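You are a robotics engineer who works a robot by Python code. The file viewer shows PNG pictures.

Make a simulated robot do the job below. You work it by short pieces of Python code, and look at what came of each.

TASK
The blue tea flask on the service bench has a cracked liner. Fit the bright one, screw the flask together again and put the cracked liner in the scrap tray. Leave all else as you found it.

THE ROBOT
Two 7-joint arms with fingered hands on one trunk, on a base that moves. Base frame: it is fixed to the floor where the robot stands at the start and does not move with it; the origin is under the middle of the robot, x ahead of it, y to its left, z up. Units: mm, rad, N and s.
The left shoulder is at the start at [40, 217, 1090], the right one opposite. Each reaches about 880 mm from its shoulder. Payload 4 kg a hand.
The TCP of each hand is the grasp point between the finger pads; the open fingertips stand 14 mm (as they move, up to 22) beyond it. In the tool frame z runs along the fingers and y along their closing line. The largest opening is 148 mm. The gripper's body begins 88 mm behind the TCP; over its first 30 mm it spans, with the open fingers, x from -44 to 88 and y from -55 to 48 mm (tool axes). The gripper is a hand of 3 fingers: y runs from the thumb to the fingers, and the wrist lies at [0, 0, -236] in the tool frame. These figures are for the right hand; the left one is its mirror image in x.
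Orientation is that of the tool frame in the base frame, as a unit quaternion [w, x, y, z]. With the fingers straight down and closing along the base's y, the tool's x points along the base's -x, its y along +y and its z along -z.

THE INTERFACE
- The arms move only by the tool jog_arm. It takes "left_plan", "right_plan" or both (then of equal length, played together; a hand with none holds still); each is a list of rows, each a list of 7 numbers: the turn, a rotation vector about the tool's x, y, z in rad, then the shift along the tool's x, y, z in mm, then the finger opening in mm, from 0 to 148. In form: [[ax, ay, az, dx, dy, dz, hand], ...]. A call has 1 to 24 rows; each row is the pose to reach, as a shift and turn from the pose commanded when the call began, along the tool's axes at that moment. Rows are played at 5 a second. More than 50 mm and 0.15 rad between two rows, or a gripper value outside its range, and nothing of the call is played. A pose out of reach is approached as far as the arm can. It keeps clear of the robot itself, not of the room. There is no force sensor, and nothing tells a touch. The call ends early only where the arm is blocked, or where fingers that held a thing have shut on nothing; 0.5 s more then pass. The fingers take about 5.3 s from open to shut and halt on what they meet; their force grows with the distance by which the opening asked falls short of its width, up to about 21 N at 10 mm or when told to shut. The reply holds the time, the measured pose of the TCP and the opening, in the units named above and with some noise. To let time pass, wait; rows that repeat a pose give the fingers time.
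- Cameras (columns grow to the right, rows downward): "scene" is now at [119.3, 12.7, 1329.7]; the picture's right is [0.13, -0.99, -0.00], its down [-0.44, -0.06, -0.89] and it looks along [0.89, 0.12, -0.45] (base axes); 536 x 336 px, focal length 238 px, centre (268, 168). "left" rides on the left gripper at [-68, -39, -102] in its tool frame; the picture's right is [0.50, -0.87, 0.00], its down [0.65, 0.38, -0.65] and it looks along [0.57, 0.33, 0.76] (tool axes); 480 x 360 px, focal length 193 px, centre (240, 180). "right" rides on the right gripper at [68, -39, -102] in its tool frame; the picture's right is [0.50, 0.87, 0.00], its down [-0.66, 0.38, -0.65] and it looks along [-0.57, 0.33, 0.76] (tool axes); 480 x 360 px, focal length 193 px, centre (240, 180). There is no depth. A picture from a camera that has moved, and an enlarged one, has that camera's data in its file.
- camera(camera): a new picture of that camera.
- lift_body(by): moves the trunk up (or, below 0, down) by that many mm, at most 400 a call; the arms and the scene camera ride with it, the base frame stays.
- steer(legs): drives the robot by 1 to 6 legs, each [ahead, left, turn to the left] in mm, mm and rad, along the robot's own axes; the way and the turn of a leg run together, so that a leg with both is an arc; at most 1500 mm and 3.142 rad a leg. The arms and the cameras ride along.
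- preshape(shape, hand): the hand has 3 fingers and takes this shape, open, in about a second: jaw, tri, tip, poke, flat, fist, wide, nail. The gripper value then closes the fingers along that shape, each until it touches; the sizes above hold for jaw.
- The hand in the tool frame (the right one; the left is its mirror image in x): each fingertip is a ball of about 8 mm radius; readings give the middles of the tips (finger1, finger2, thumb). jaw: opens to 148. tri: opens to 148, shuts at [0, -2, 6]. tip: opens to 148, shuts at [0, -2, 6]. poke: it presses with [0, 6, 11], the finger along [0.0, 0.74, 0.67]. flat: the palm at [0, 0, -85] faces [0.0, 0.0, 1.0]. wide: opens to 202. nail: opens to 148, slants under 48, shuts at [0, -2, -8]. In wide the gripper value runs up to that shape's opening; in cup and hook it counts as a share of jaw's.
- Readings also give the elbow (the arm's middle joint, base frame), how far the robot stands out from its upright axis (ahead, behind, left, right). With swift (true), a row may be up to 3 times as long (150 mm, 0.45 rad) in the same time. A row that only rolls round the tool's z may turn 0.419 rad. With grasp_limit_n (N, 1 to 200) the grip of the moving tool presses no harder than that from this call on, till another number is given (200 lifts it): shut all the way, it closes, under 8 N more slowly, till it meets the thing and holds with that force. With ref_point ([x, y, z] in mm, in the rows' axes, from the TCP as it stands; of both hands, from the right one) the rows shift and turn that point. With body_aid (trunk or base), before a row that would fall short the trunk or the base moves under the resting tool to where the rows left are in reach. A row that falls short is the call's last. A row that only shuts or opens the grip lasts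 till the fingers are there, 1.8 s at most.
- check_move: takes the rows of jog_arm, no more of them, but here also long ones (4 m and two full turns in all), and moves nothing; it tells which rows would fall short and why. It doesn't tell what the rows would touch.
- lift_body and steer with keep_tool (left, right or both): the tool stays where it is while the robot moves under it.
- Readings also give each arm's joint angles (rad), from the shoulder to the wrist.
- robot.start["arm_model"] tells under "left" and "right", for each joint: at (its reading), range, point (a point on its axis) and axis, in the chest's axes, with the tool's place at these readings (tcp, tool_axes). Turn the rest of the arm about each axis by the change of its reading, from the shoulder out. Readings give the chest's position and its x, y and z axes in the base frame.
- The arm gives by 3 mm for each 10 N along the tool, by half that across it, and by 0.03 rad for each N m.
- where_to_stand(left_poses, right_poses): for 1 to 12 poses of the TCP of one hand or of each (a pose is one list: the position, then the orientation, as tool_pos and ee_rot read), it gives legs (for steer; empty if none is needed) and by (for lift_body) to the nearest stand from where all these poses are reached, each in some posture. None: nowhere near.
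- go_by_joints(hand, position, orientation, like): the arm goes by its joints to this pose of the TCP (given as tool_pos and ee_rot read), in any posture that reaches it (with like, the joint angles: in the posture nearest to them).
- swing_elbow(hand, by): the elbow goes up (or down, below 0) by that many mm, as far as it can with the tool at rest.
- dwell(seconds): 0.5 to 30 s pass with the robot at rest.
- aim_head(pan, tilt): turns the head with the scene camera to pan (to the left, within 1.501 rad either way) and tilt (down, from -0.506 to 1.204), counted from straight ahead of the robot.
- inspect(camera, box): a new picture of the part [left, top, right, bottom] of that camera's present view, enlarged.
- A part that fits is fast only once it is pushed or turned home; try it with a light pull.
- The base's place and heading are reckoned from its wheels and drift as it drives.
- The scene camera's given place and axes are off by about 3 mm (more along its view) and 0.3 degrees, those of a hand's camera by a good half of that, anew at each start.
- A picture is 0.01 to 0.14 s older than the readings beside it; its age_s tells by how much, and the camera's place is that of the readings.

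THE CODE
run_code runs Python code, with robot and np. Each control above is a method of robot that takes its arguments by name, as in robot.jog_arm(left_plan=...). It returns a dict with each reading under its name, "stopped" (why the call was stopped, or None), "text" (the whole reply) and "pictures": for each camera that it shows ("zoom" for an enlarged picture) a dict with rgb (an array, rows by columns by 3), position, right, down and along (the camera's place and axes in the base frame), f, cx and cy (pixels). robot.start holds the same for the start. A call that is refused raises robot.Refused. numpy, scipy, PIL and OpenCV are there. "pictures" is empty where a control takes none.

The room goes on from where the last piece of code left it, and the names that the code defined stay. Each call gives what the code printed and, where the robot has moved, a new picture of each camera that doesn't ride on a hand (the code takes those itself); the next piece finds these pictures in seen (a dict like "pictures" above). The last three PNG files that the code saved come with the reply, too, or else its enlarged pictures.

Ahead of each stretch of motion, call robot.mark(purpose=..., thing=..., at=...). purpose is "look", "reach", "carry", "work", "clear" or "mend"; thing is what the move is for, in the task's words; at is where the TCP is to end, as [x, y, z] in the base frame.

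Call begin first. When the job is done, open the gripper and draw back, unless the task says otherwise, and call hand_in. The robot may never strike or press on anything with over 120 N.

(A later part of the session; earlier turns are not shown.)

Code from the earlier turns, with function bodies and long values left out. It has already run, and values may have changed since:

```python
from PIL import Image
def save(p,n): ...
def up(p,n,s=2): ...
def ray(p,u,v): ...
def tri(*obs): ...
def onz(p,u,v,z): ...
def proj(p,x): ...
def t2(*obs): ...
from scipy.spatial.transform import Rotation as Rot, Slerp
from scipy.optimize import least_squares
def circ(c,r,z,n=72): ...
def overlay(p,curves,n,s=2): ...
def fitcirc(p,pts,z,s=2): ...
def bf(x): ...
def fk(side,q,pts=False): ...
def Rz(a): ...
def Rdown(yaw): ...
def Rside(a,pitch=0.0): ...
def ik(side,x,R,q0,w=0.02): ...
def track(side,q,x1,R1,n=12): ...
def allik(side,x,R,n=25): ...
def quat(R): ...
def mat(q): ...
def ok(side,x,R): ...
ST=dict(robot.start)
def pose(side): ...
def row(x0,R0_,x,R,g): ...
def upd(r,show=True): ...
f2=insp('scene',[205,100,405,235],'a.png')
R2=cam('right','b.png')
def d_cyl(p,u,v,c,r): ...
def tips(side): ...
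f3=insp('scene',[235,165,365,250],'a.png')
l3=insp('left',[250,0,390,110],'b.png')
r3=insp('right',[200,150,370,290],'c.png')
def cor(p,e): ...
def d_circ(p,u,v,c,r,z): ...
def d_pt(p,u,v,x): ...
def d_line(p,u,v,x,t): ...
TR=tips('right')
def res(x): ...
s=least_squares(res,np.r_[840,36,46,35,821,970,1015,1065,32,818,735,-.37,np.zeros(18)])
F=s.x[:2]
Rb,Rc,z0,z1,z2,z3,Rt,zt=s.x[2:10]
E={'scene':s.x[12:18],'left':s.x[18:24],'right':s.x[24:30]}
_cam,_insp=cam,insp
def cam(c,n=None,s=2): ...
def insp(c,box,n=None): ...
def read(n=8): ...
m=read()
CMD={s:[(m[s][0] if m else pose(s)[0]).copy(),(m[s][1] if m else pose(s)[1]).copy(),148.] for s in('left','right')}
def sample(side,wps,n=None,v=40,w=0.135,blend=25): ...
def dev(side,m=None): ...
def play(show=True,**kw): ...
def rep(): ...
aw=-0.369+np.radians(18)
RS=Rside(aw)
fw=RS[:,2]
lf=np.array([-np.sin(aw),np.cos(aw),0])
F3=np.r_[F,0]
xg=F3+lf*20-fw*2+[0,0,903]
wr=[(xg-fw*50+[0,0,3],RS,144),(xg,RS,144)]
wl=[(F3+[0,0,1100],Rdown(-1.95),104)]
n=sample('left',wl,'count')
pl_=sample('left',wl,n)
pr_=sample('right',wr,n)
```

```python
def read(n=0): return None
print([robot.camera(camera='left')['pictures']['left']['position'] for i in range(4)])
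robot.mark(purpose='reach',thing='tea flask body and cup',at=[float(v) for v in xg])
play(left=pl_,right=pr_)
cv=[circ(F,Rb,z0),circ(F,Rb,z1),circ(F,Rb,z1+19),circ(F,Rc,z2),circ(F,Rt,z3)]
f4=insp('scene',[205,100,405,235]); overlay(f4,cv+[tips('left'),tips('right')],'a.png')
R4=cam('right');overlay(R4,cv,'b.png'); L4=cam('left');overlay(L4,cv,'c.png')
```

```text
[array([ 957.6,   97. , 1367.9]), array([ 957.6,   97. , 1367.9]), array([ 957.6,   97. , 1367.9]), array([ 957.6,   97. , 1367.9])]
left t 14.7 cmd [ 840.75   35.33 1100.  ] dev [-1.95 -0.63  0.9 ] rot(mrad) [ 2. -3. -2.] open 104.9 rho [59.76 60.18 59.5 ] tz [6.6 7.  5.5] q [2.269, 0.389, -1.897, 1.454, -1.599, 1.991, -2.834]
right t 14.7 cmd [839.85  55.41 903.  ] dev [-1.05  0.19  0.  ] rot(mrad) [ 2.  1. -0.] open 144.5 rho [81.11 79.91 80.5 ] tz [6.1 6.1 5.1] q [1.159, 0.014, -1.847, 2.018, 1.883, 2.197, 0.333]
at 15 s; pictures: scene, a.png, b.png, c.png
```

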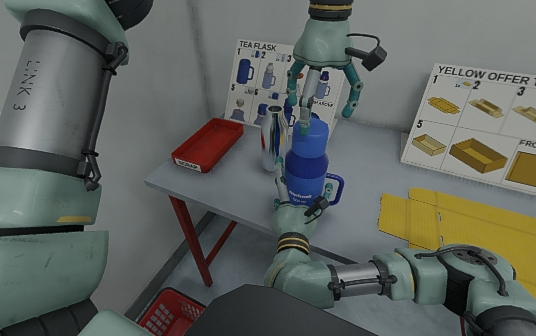

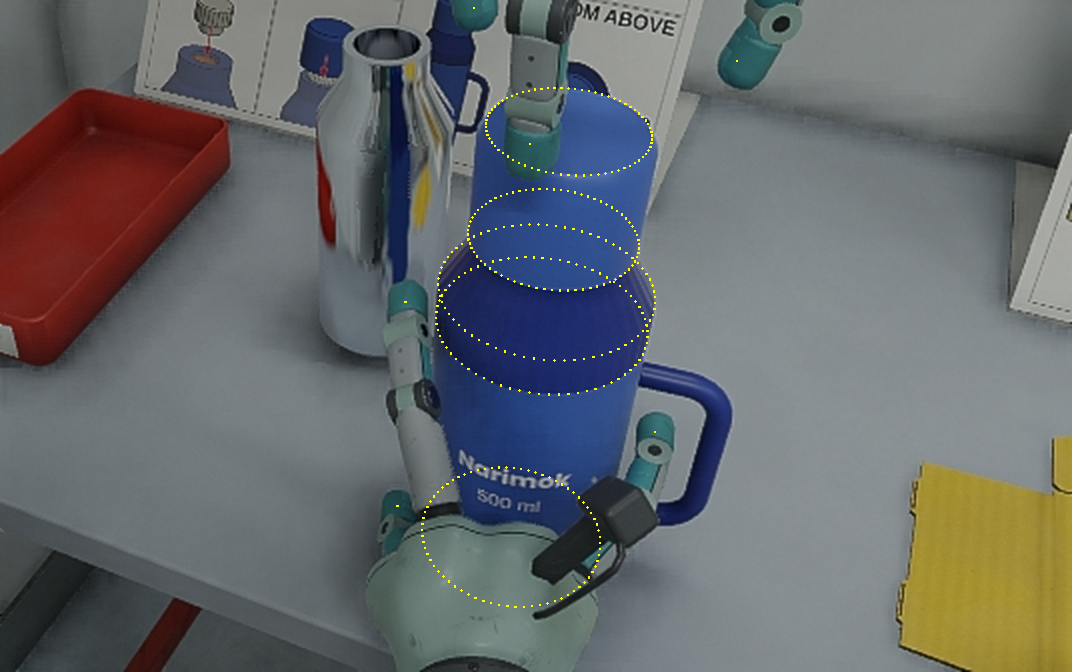

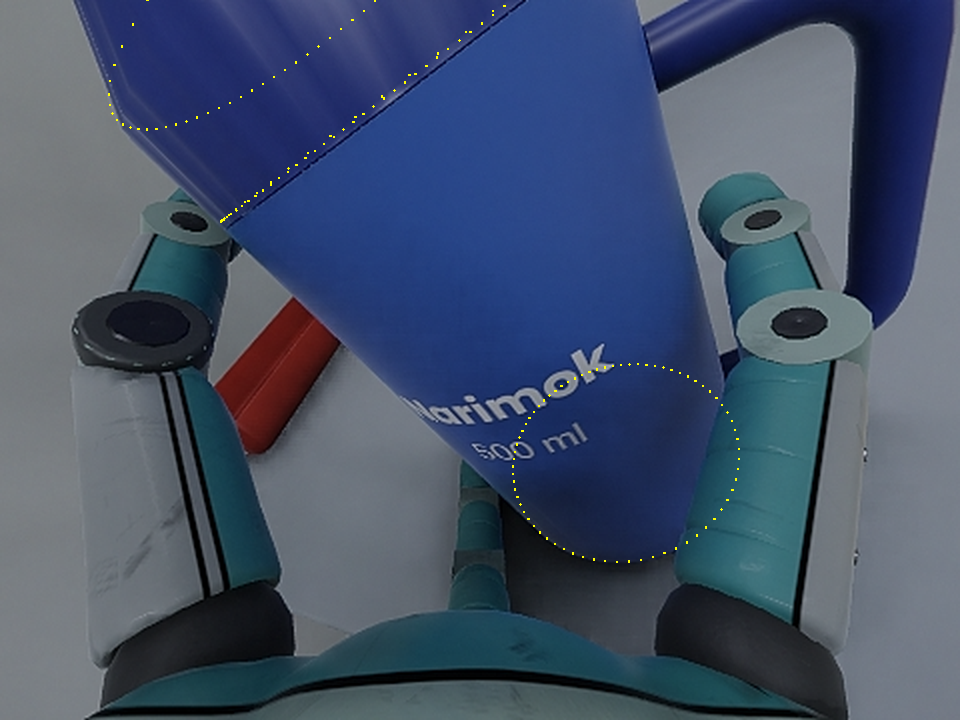

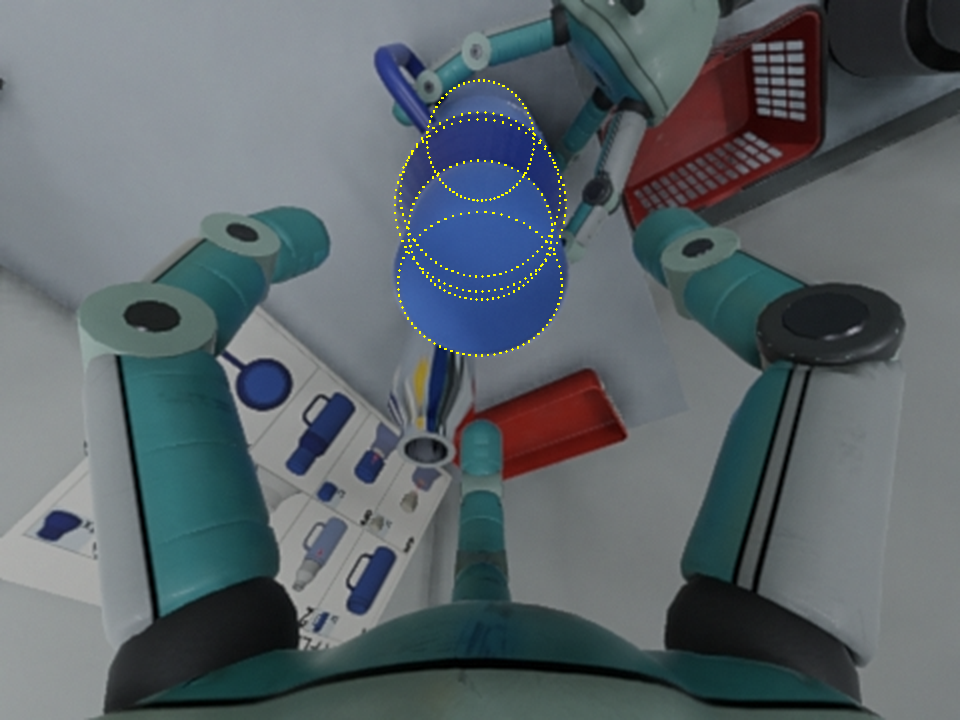

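```python
CMD['left'][0]+=np.array([-1.3,-0.4,0.5]); CMD['right'][0]+=np.array([-0.6,0.1,0])
xg2=F3+lf*18-fw*3+[0,0,896]
pl_=sample('left',[(F3+[0,0,1046],None,88)],6)
x_=CMD['right'][0]
pr_=[(x_+(xg2-x_)*t,RS,g) for t,g in [(0.1,138),(0.4,133),(0.75,128),(1,124),(1,118),(1,112)]]
robot.mark(purpose='reach',thing='tea flask body and cup',at=[float(v) for v in xg2])
play(left=pl_,right=pr_)
def look(cvs=(),box=[225,90,385,240],hand=True):
    global fs,RR,LL
    fs=insp('scene',box); overlay(fs,list(cvs),'a.png')
    if hand:
        RR=cam('right');overlay(RR,list(cvs),'b.png'); LL=cam('left');overlay(LL,list(cvs),'c.png')
look(cv); print(tips('right'))
```

```text
left t 16.4 cmd [ 840.75   35.33 1046.  ] dev [ 0.45  0.87 -0.4 ] rot(mrad) [ 2. -3. -2.] open 87.1 rho [51.75 51.69 52.3 ] tz [6.  5.9 6.2] q [2.176, 0.433, -1.885, 1.573, -1.632, 1.873, -2.702]
right t 16.4 cmd [838.74  53.47 896.  ] dev [1.16 0.33 0.2 ] rot(mrad) [ 2.  1. -0.] open 134.4 rho [77.32 77.76 68.7 ] tz [6.7 6.2 6.4] q [1.147, 0.019, -1.857, 2.009, 1.874, 2.185, 0.347]
[[842.33 -23.78 896.09]
 [848.2   92.71 829.11]
 [848.21  87.43 955.87]]
at 17 s; pictures: scene, a.png, b.png, c.png
```

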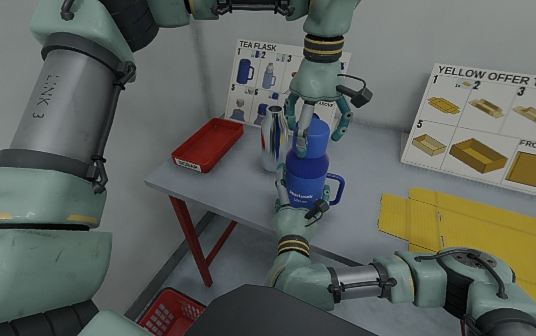

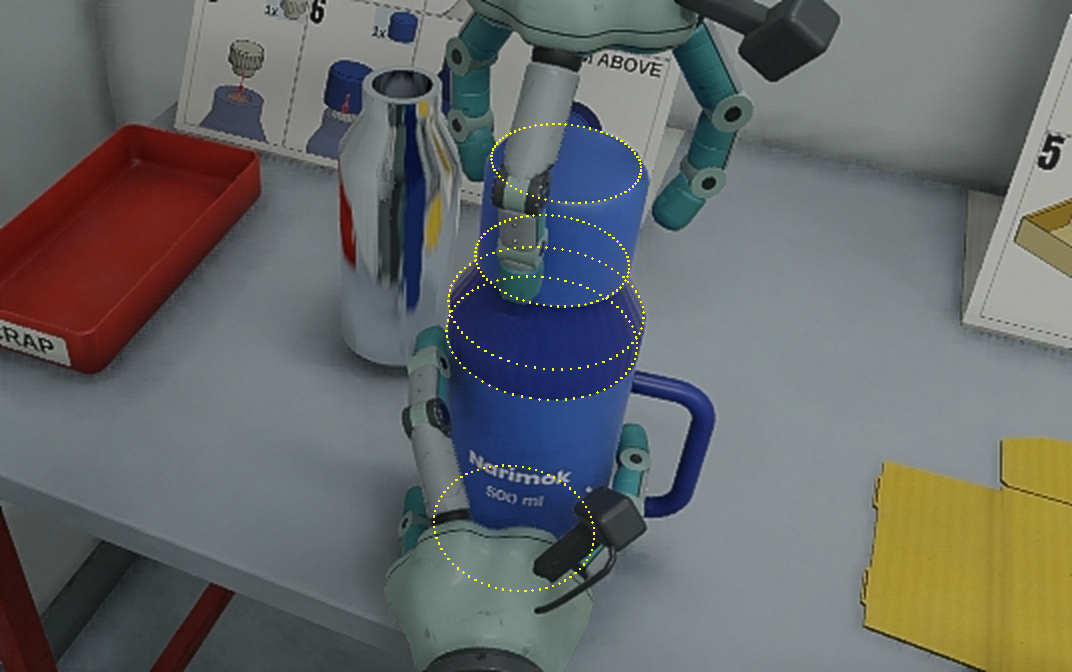

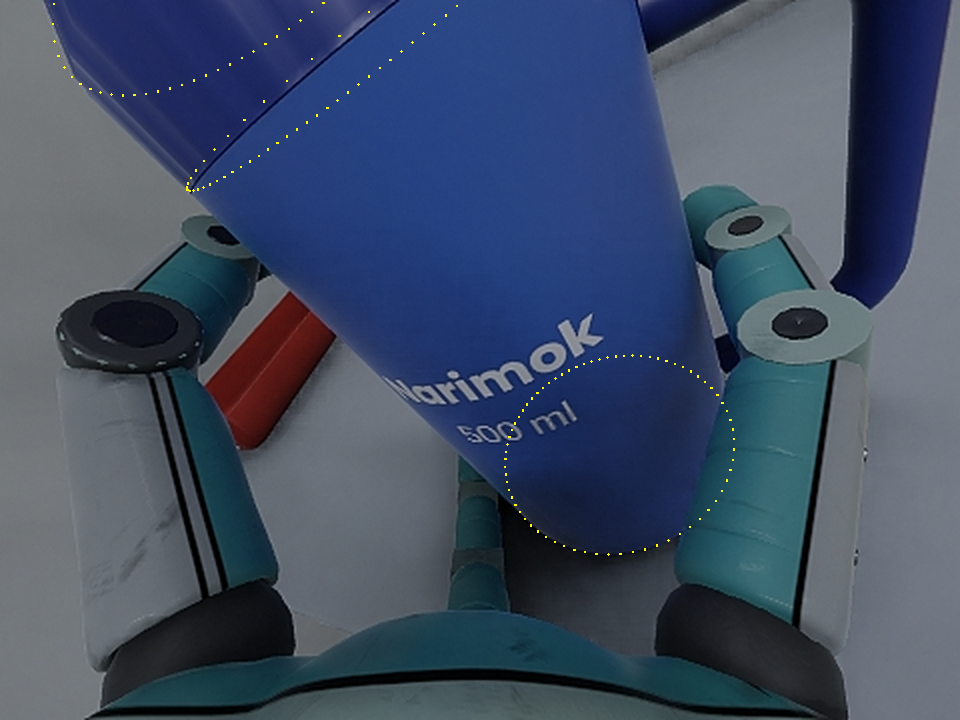

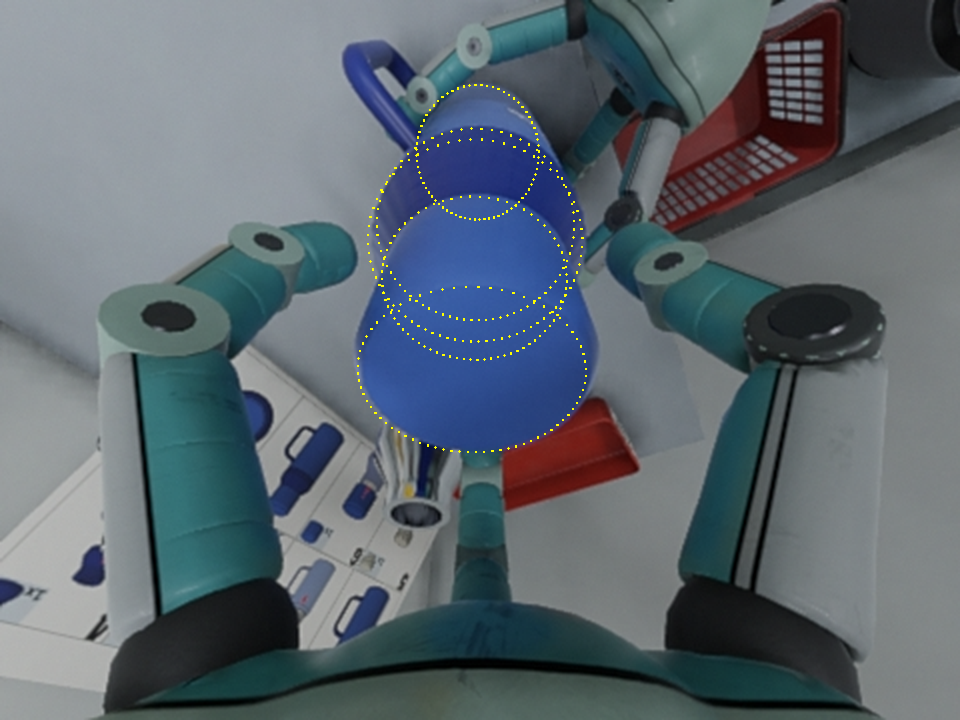

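```python
p=insp('left',[170,10,330,150]);overlay(p,cv[:2]+[tips('right')],'a.png')
p=insp('right',[310,70,420,160]);overlay(p,[circ(F,Rb,896),tips('right')],'b.png')
p=insp('scene',[255,160,355,225]);overlay(p,[circ(F,Rb,896),tips('right')]+cv[:2],'c.png')
print(ST['right_fingertips'])
```

```text
[[67.0, 38.6, 6.7], [-67.5, 38.6, 6.2], [0.2, -68.7, 6.4]]
at 17 s; pictures: a.png, b.png, c.png
```

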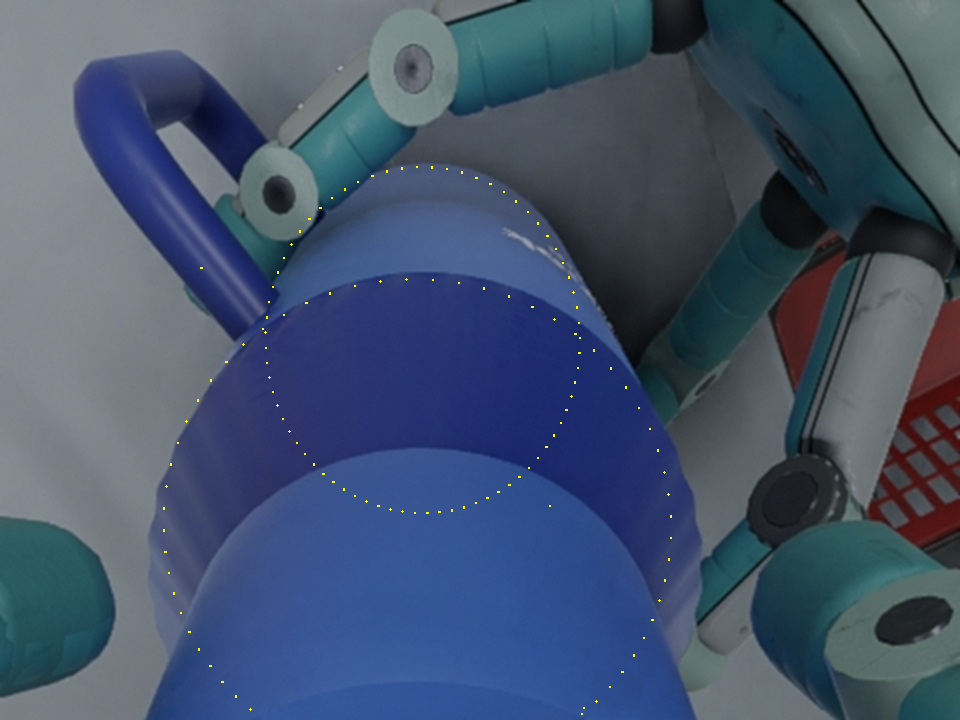

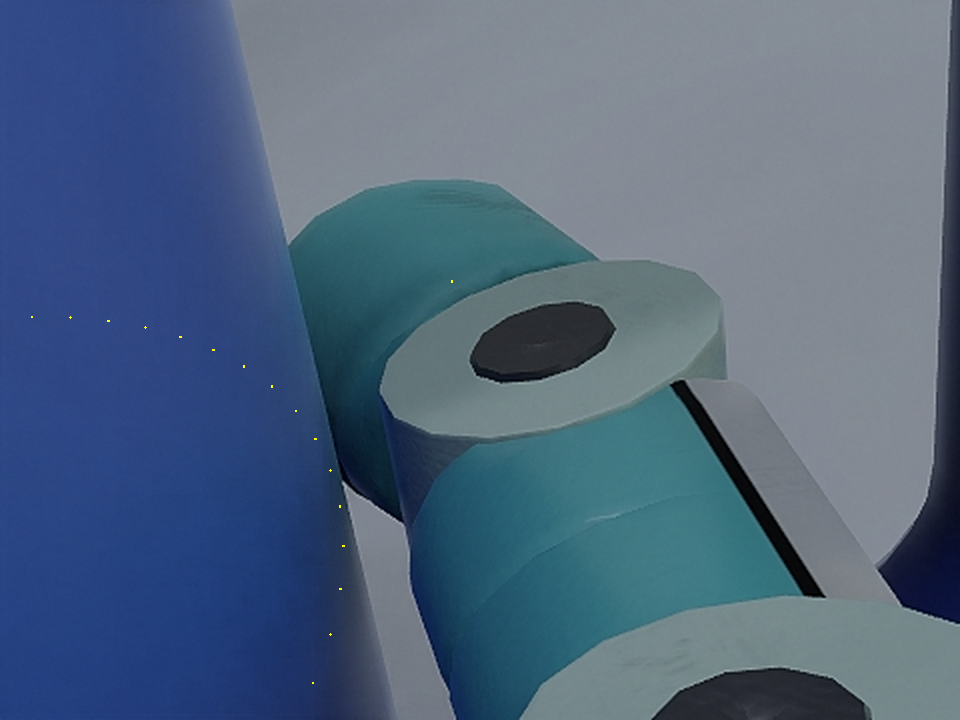

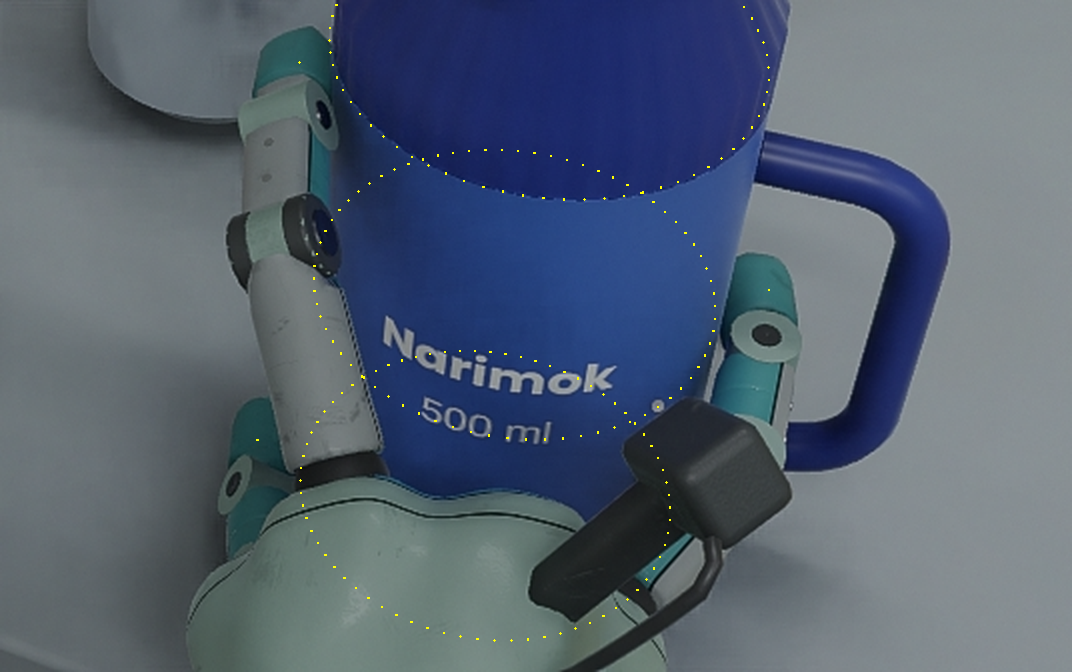

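```python
RRraw=_cam('right')
def edge_pts(p,curve,normal_px=6,chan=lambda a:a[...,2]-a[...,0]):
    from scipy.ndimage import map_coordinates,gaussian_filter
    im=gaussian_filter(chan(np.array(p['rgb']).astype(float)),0.8);q=proj(p,curve);t=np.gradient(q,axis=0);t/=np.linalg.norm(t,axis=1)[:,None];n=np.c_[-t[:,1],t[:,0]]
    s=np.arange(-normal_px,normal_px+.01,.1);out=[]
    for a_,b_ in zip(q,n):
        xy=a_+s[:,None]*b_;v=map_coordinates(im,[xy[:,1]-.5,xy[:,0]-.5],order=3,mode='nearest');g=np.abs(np.gradient(v));out.append(np.r_[xy[np.argmax(g)],g.max()*10])
    return np.array(out)
def sil(p,c,r,za,zb,sg,n=8):
    d=np.array(c[:2])-p['position'][:2];D=np.linalg.norm(d);an=np.arctan2(d[1],d[0])+sg*(np.pi/2+np.arcsin(r/D))
    return np.array([[c[0]+r*np.cos(an),c[1]+r*np.sin(an),z] for z in np.linspace(za,zb,n)])
for nm,P in (('raw',RRraw),('cor',RR),('scene',p)):
    for sg in (1,-1):
        e=edge_pts(P,sil(P,F,Rb,860,960,sg),8);print(nm,sg,np.array([d_cyl(P,u,v,F,Rb) for u,v,g in e]),e[:,2].round())
print([np.hypot(*(t[:2]-F)) for t in tips('right')])
```

```text
raw 1 [1.29 1.15 0.96 1.06 0.99 1.15 1.18 1.23] [10. 10. 13. 11. 13. 18. 32. 21.]
raw -1 [1.98 1.9  1.49 1.67 1.68 1.64 1.76 2.18] [10.  7.  9.  9. 12. 13. 16.  1.]
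cor 1 [-0.14  0.99 -0.35 -0.22 -0.15  0.05 -0.08  0.19] [12.  5. 12. 10. 12. 21. 14. 18.]
cor -1 [0.47 3.77 2.95 0.25 0.19 0.17 0.27 2.12] [ 8. 14. 12.  9. 11. 11. 13. 14.]
scene 1 [-1.79  1.77 -2.77 -2.86 -1.58  2.28  2.03 -3.18] [ 0.  1.  1.  5.  6. 15.  3.  3.]
scene -1 [3.51 2.96 3.57 1.15 0.61 1.15 1.46 1.15] [ 1. 13. 12.  6.  3. 13.  7. 13.]
[np.float64(59.126165971203484), np.float64(57.8657751638627), np.float64(52.635132005568344)]
at 17 s; pictures: none, as the robot has not moved
```

```python
def grip(side,g,n=1,**kw): return play(**{side:[(CMD[side][0],CMD[side][1],g)]*n},**kw)
def centre(side):
    P=tips(side)[:,:2];A=np.c_[2*P,np.ones(3)];x=np.linalg.solve(A,(P**2).sum(1));return x[:2],float(np.sqrt(x[2]+x[0]**2+x[1]**2))
robot.mark(purpose='reach',thing='flask cup',at=[float(v) for v in CMD['left'][0]])
grip('left',52)
print(centre('left'),[np.hypot(*(t[:2]-F)) for t in tips('right')],tips('right'))
look(cv)
```

```text
left t 18.0 cmd [ 840.75   35.33 1046.  ] dev [-0.75 -0.23  0.6 ] rot(mrad) [ 2. -3. -3.] open 64.4 rho [42.32 39.48 37.7 ] tz [6.  5.3 5.2] q [2.175, 0.433, -1.883, 1.573, -1.632, 1.871, -2.702]
right t 18.0 cmd [838.74  53.47 896.  ] dev [1.36 2.63 0.6 ] rot(mrad) [-0. -1.  3.] open 117.9 rho [73.23 54.12 60.8 ] tz [ 6.5 10.1  7.3] q [1.147, 0.017, -1.857, 2.009, 1.876, 2.183, 0.346]
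(array([841.37,  32.81]), 39.87093365662443) [np.float64(52.73142586059439), np.float64(53.10523220889584), np.float64(51.67918812125038)] [[842.83 -17.36 895.6 ]
 [851.88  87.26 852.77]
 [848.89  86.36 949.11]]
at 18 s; pictures: scene, a.png, b.png, c.png
```

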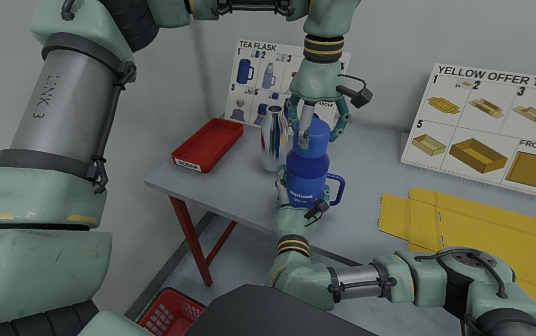

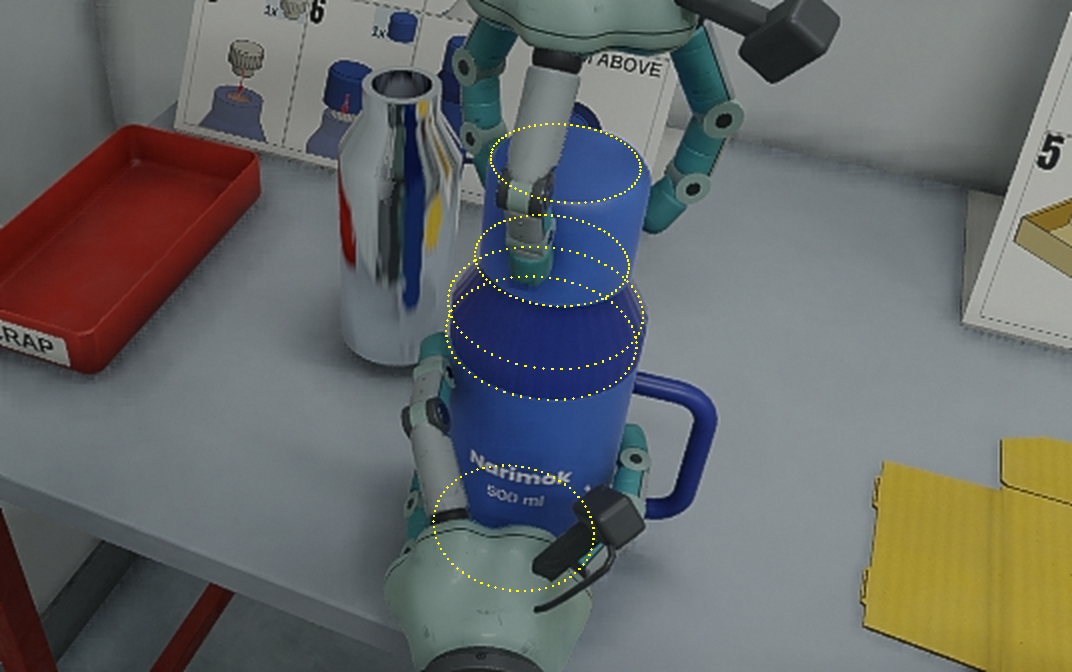

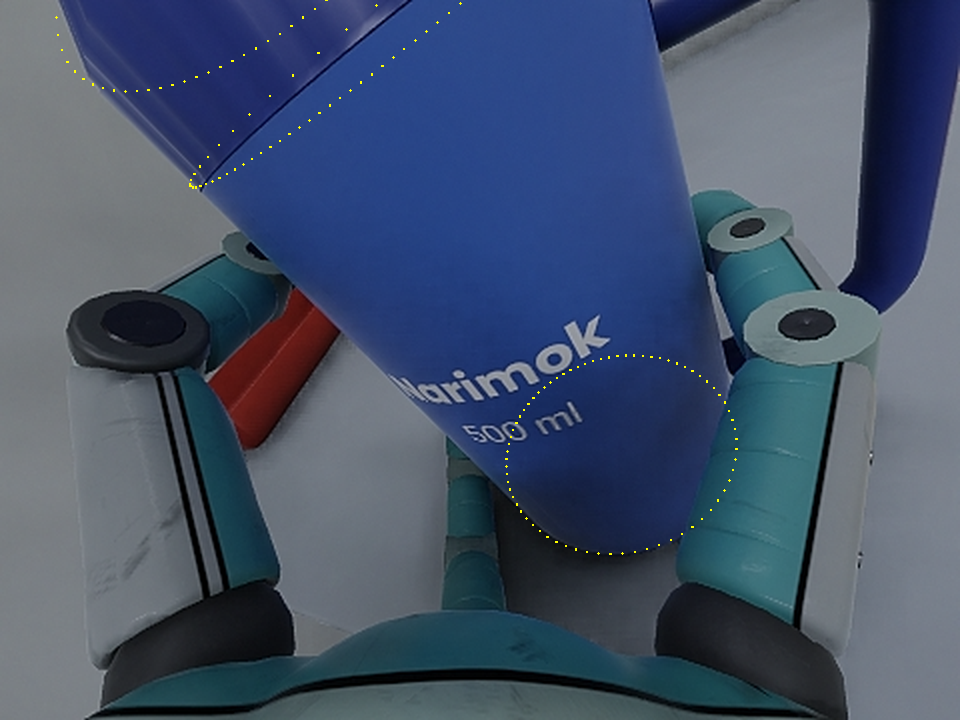

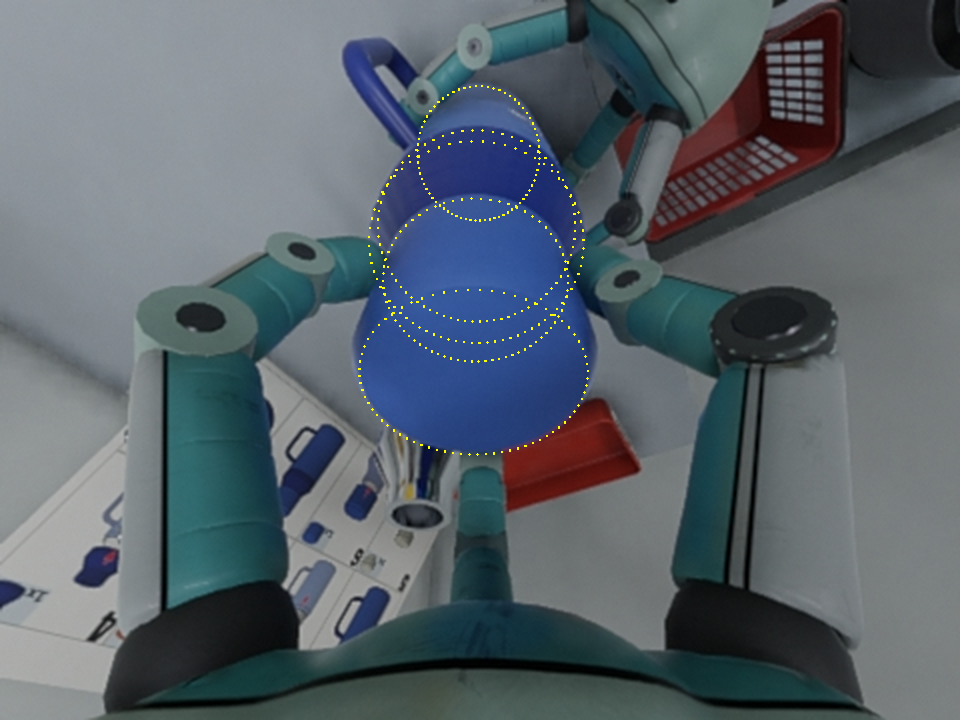

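```python
def roll(ang,dz=0,step=0.33,g=None,dxy=(0,0),ease=True):
    x,R,g0=CMD['left'];n=int(np.ceil(abs(ang)/step))+(1 if ease else 0)
    wt=np.ones(n)
    if ease: wt[0]=wt[-1]=.5
    ts=np.cumsum(wt)/wt.sum()
    return [(x+np.array([dxy[0],dxy[1],dz])*t,Rz(ang*t)@R,g0 if g is None else g) for t in ts]
BOX=[262,110,362,215]
def side_by(ps,n,s=2):
    ims=[np.array(p['rgb']).astype(np.uint8)[:,100:436] for p in ps]
    im=Image.fromarray(np.hstack(ims));im.resize((im.width*s,im.height*s),Image.LANCZOS).save(n)
A0=insp('scene',BOX); B0=insp('scene',[270,135,345,191])
robot.mark(purpose='work',thing='flask cup',at=[float(v) for v in CMD['left'][0]])
play(left=roll(1.5,1.0,0.25,dxy=(0.3,-1.0)))
A1=insp('scene',BOX); B1=insp('scene',[270,135,345,191]);side_by([A0,A1],'a.png');side_by([B0,B1],'b.png')
RR=cam('right');overlay(RR,cv,'c.png');print(centre('left'),tips('right'))
```

```text
left t 19.9 cmd [ 841.05   34.33 1047.  ] dev [-0.95 -1.53 -0.8 ] rot(mrad) [2. 2. 0.] open 64.4 rho [41.81 38.68 39.4 ] tz [6.1 4.5 5. ] q [2.155, 0.431, -1.85, 1.564, -1.663, 1.906, -1.206]
right t 19.9 cmd [838.74  53.47 896.  ] dev [1.46 2.53 0.4 ] rot(mrad) [-3. -1.  3.] open 117.9 rho [73.03 53.23 60.8 ] tz [6.8 9.1 7.3] q [1.148, 0.019, -1.859, 2.009, 1.878, 2.182, 0.346]
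(array([841.94,  32.53]), 39.98792935528053) [[843.24 -17.28 897.32]
 [850.96  86.8  853.36]
 [849.    86.39 948.83]]
at 20 s; pictures: scene, a.png, b.png, c.png
```

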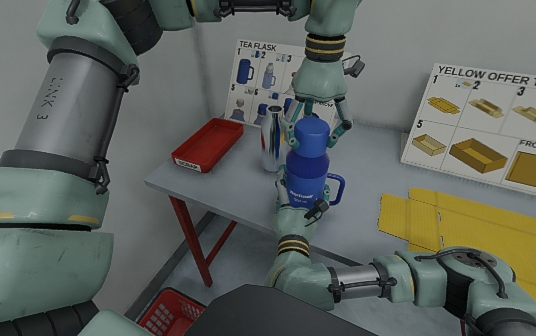

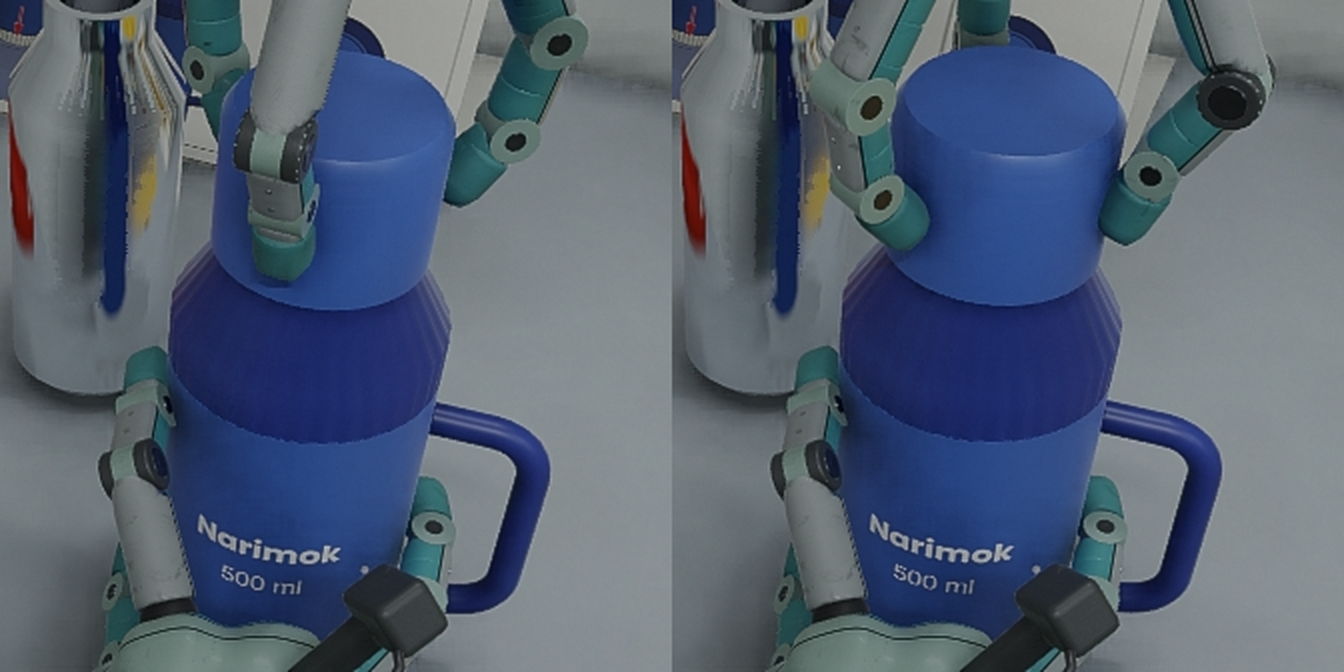

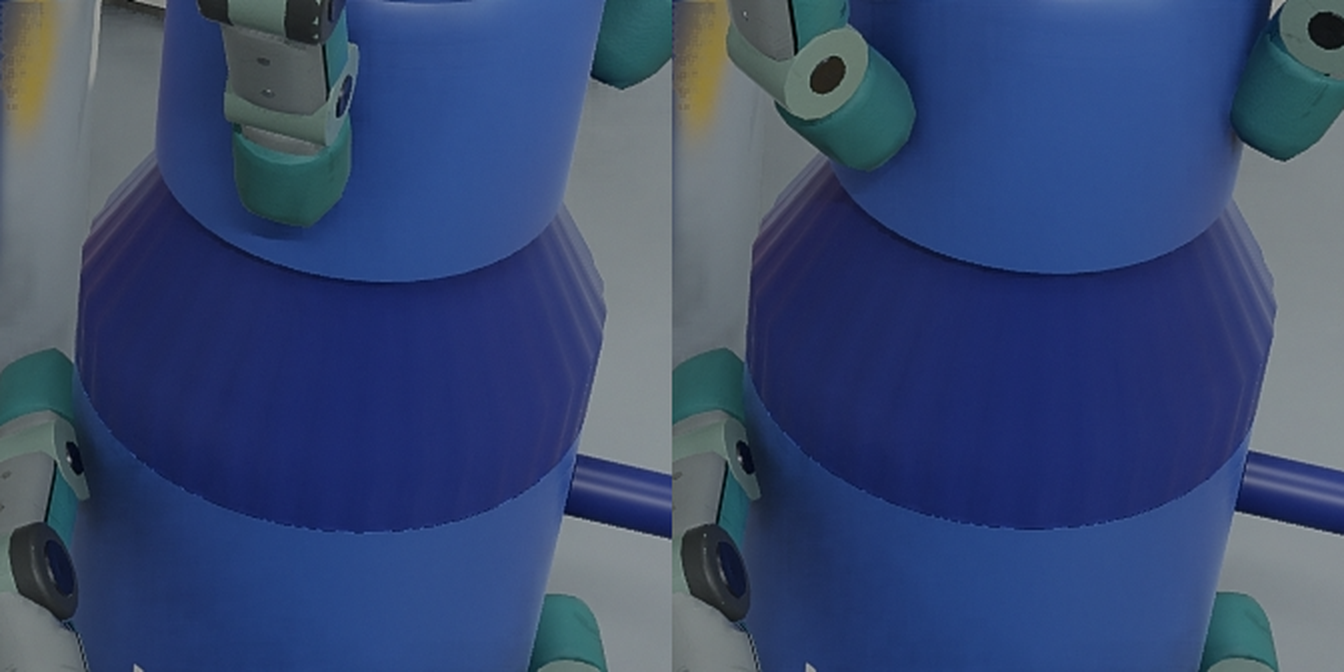

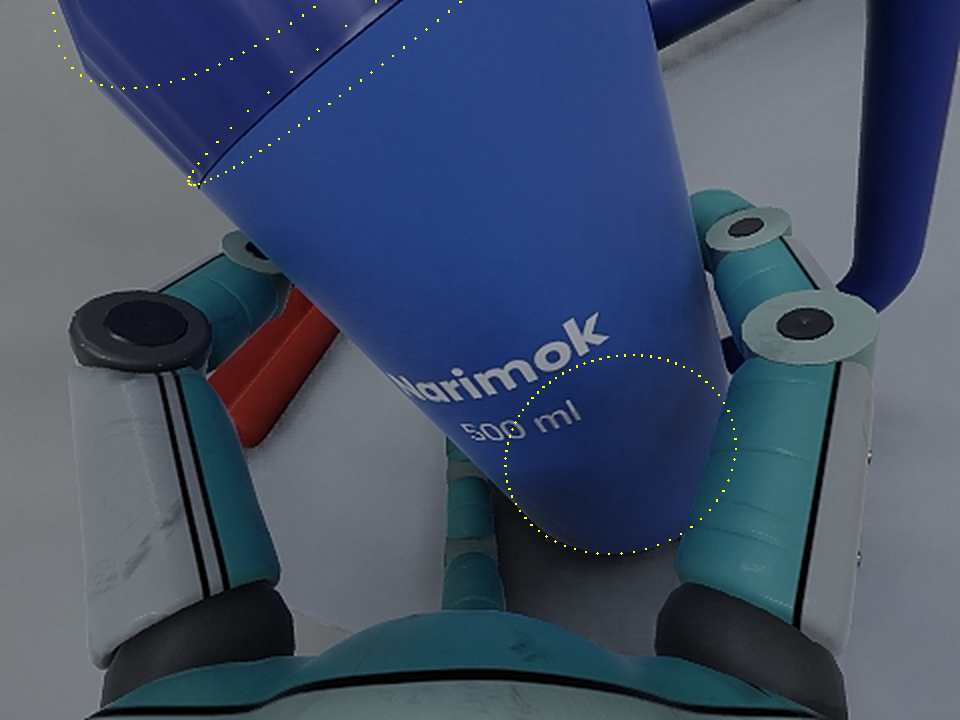

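```python
def arc(c,r,z,a0,a1,n=15):
    t=np.radians(np.linspace(a0,a1,n));return np.stack([c[0]+r*np.cos(t),c[1]+r*np.sin(t),np.full(n,z)],1)
def zedge(p,r,z,a0=155,a1=205,px=12,c=None,chan=lambda a:a[...,1]):
    c=F if c is None else c
    e=edge_pts(p,arc(c,r,z,a0,a1),px,chan);zs=[]
    for u,v,g in e:
        o,d=ray(p,u,v);w=o[:2]-c;A=d[:2]@d[:2];B=w@d[:2];C=w@w-r*r;t=(-B-np.sqrt(max(B*B-A*C,0)))/A;zs.append(o[2]+t*d[2])
    return round(float(np.median(zs)),2)
for B in(B0,B1):print(zedge(B,Rc,z2,180,215),zedge(B,Rb,z1))
play(left=roll(2.0,1.6+2.0,0.33,dxy=(0.3,-0.5)))
B2=insp('scene',[270,135,345,191]);print(zedge(B2,Rc,z2+3,180,215),zedge(B2,Rb,z1));side_by([B1,B2],'b.png');print(centre('left'))
```

```text
1014.3 968.84
1016.1 969.31
left t 22.0 cmd [ 841.35   33.83 1050.6 ] dev [-0.55  1.37 -1.1 ] rot(mrad) [-4. -1.  4.] open 64.4 rho [41.81 38.68 39.4 ] tz [6.1 4.5 5. ] q [2.115, 0.445, -1.78, 1.564, -1.733, 1.965, 0.791]
right t 22.0 cmd [838.74  53.47 896.  ] dev [1.26 2.93 0.3 ] rot(mrad) [-7. -1.  3.] open 118.0 rho [73.03 53.23 61.9 ] tz [6.8 9.1 7.5] q [1.147, 0.017, -1.861, 2.009, 1.871, 2.185, 0.339]
1016.68 968.6
(array([840.29,  36.97]), 39.98656543224702)
at 22 s; pictures: scene, b.png
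```

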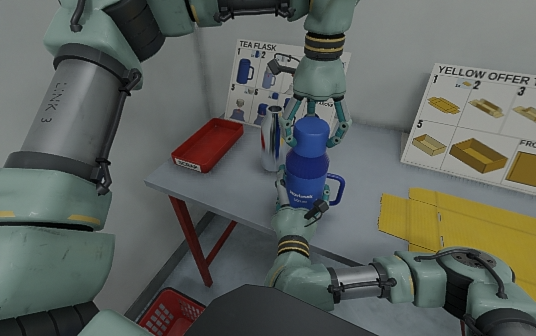

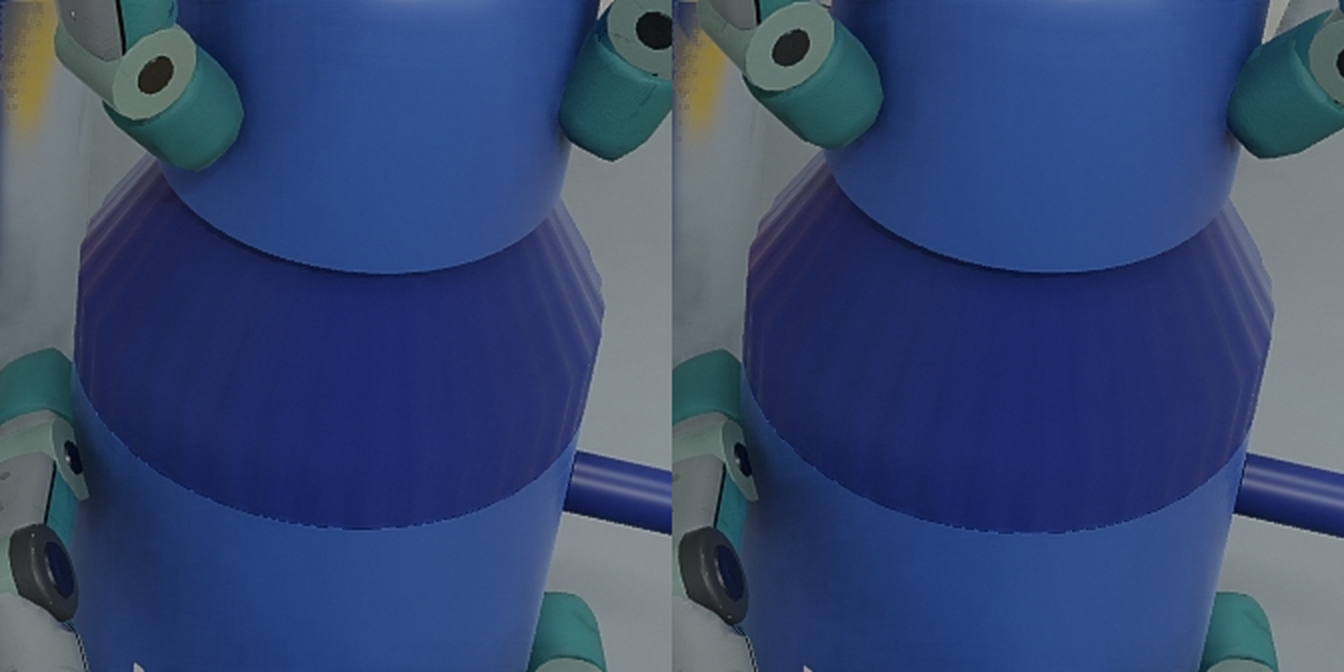

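```python
def ecc():
    P=np.array(ST['left_fingertips'])[:,:2];A=np.c_[2*P,np.ones(3)];x=np.linalg.solve(A,(P**2).sum(1));return np.array([x[0],x[1],0])
def screw(ang,dz=0,step=0.33,axis=None,e=None,g=None):
    x,R,g0=CMD['left'];n=int(np.ceil(abs(ang)/step))+1
    e=ecc() if e is None else e;c0=x+R@e;c1=c0.copy();c1[2]+=dz
    if axis is not None:c1[:2]=axis
    wt=np.ones(n);wt[0]=wt[-1]=.5;ts=np.cumsum(wt)/wt.sum()
    return [(c0+(c1-c0)*t-Rz(ang*t)@R@e,Rz(ang*t)@R,g0 if g is None else g) for t in ts]
print(ecc())
play(left=screw(2.0,1.4+0.5,axis=[841,34.5]))
B3=insp('scene',[270,135,345,191]);print(zedge(B3,Rc,z2+4,180,215),zedge(B3,Rb,z1));side_by([B2,B3],'b.png');print(centre('left'))
```

```text
[-1.78  0.55  0.  ]
left t 24.0 cmd [ 842.42   35.72 1052.5 ] dev [-0.42  0.58 -1.7 ] rot(mrad) [-2. -2. -1.] open 64.3 rho [42.67 39.29 37.9 ] tz [5.5 6.  5. ] q [2.051, 0.457, -1.669, 1.566, -1.854, 2.079, 2.756]
right t 24.0 cmd [838.74  53.47 896.  ] dev [1.46 2.23 0.4 ] rot(mrad) [-5. -2.  2.] open 117.9 rho [73.03 53.23 61.9 ] tz [6.8 9.1 7.5] q [1.147, 0.017, -1.859, 2.011, 1.871, 2.187, 0.34]
1018.6 969.4
(array([841.08,  33.64]), 40.005352928274235)
at 24 s; pictures: scene, b.png
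```

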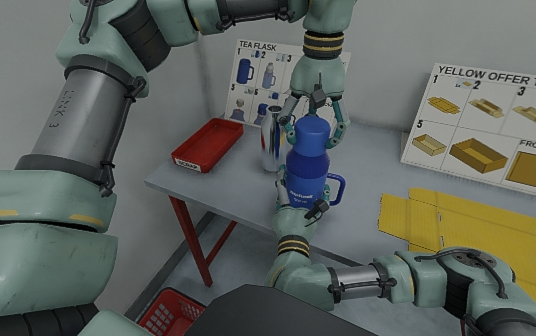

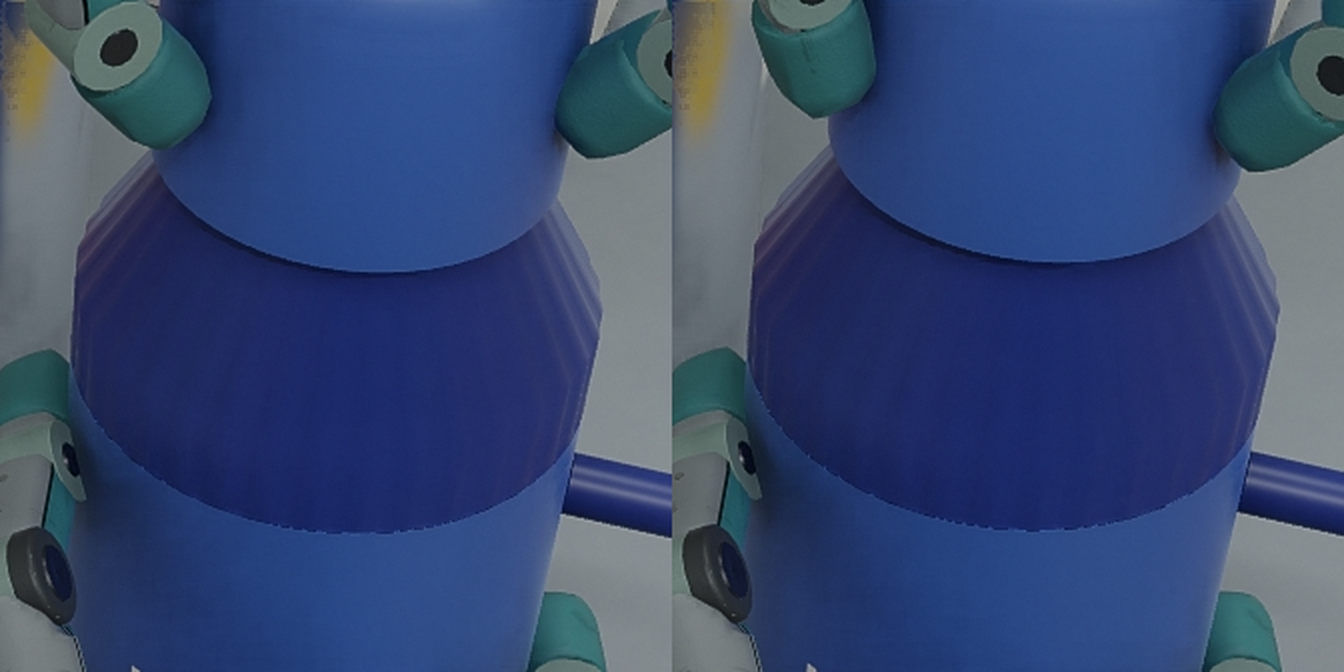

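```python
AX=np.array([841,34.5])
def rewind(ang,gopen,gshut,z,**kw):
    x,R,g=CMD['left']
    x1=np.array([x[0],x[1],z])
    play(left=[(x1,R,gopen),(x1,R,gopen),(x1,R,gopen)],show=False)
    print('opened',ST['left_opening'])
    rows=screw(ang,0,0.41,axis=AX,e=np.zeros(3),g=gopen)
    play(left=rows+[(rows[-1][0],rows[-1][1],gshut)],**kw)
rewind(-5.5,86,52,1049.5)
print(centre('left'),ecc())
B4=insp('scene',[270,135,345,191]);print(zedge(B4,Rc,z2+4,180,215),zedge(B4,Rb,z1))
play(left=screw(2.0,1.3+2.5,axis=AX))
B5=insp('scene',[270,135,345,191]);print(zedge(B5,Rc,z2+6,180,215),zedge(B5,Rb,z1));side_by([B4,B5],'b.png');print(centre('left'))
```

```text
opened 85.4
left t 29.5 cmd [ 841.    34.5 1049.5] dev [-1.1 -1.2  0.1] rot(mrad) [1. 3. 2.] open 64.0 rho [41.25 39.52 38.21] tz [4.7 4.8 6.3] q [2.178, 0.428, -1.88, 1.559, -1.628, 1.883, -2.709]
right t 29.5 cmd [838.74  53.47 896.  ] dev [ 0.76  0.43 -0.2 ] rot(mrad) [ 0. -1.  0.] open 117.9 rho [73.03 53.23 61.1 ] tz [6.8 9.1 7.6] q [1.147, 0.019, -1.859, 2.009, 1.874, 2.183, 0.346]
(array([840.86,  31.87]), 39.684015841671666) [-0.98  1.43  0.  ]
1017.78 968.84
left t 31.6 cmd [ 840.1    33.02 1053.3 ] dev [-1.    0.48 -1.  ] rot(mrad) [-2.  2.  4.] open 63.8 rho [41.25 39.52 38.4 ] tz [4.7 4.8 4.8] q [2.155, 0.433, -1.831, 1.555, -1.674, 1.929, -0.714]
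right t 31.6 cmd [838.74  53.47 896.  ] dev [ 0.66  0.73 -0.3 ] rot(mrad) [-2. -2. -2.] open 117.9 rho [73.03 53.23 61.1 ] tz [6.8 9.1 7.6] q [1.147, 0.017, -1.859, 2.009, 1.873, 2.185, 0.344]
1021.55 968.47
(array([840.  ,  34.86]), 39.73823605770353)
at 32 s; pictures: scene, b.png
```

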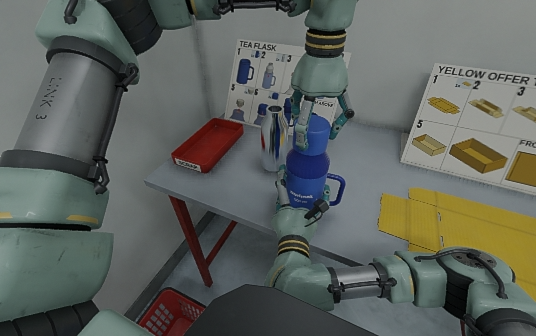

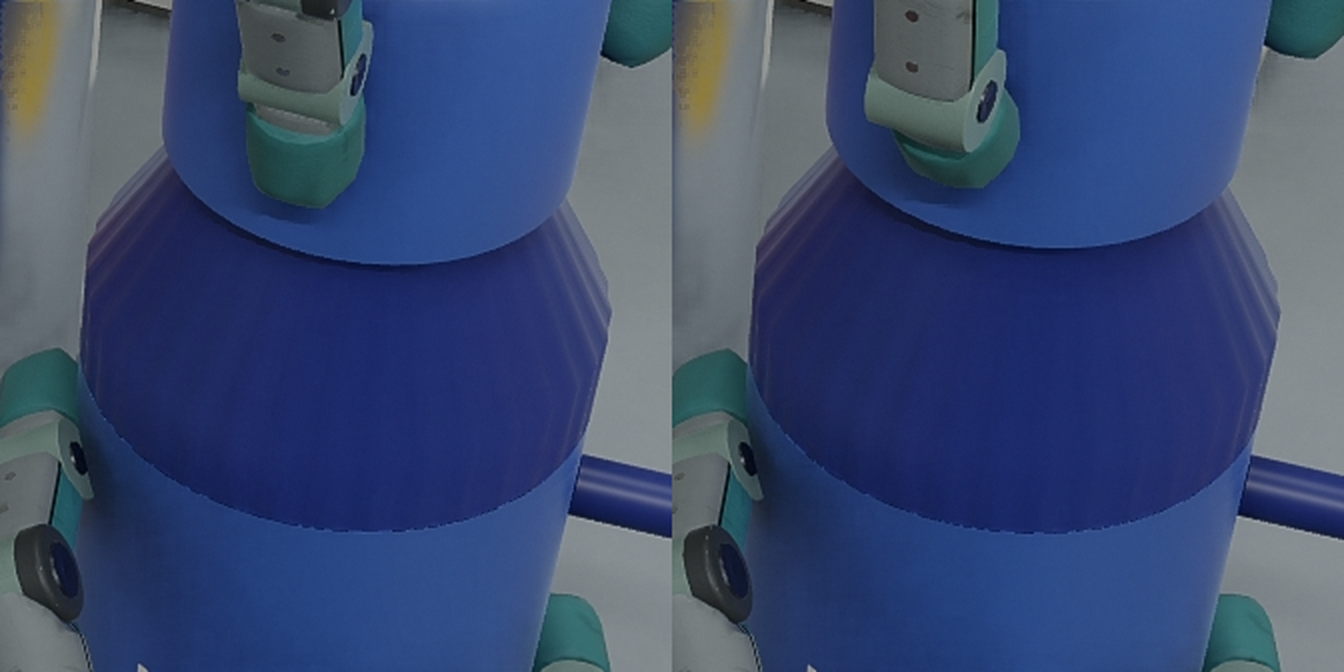

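```python
x=CMD['left'][0].copy()
robot.mark(purpose='carry',thing='flask cup',at=[float(x[0]),float(x[1]),1112.])
play(left=[(x+[0,0,d],CMD['left'][1],52) for d in (2,5,10,18,30,44,54,59)])
fs=insp('scene',[160,90,400,240],'a.png'); B6=insp('scene',[255,100,355,175],'b.png'); LL=cam('left','c.png')
```

```text
left t 33.5 cmd [ 840.1    33.02 1112.3 ] dev [-0.6  -1.32  0.5 ] rot(mrad) [-4.  2.  2.] open 62.4 rho [42.64 40.18 35.3 ] tz [6.2 4.8 5.3] q [2.258, 0.384, -1.855, 1.414, -1.642, 2.056, -0.871]
right t 33.5 cmd [838.74  53.47 896.  ] dev [ 0.56  0.43 -0.2 ] rot(mrad) [-2. -2. -2.] open 117.9 rho [73.03 53.23 61.1 ] tz [6.8 9.1 7.6] q [1.147, 0.019, -1.859, 2.009, 1.873, 2.183, 0.346]
at 34 s; pictures: scene, a.png, b.png, c.png
```

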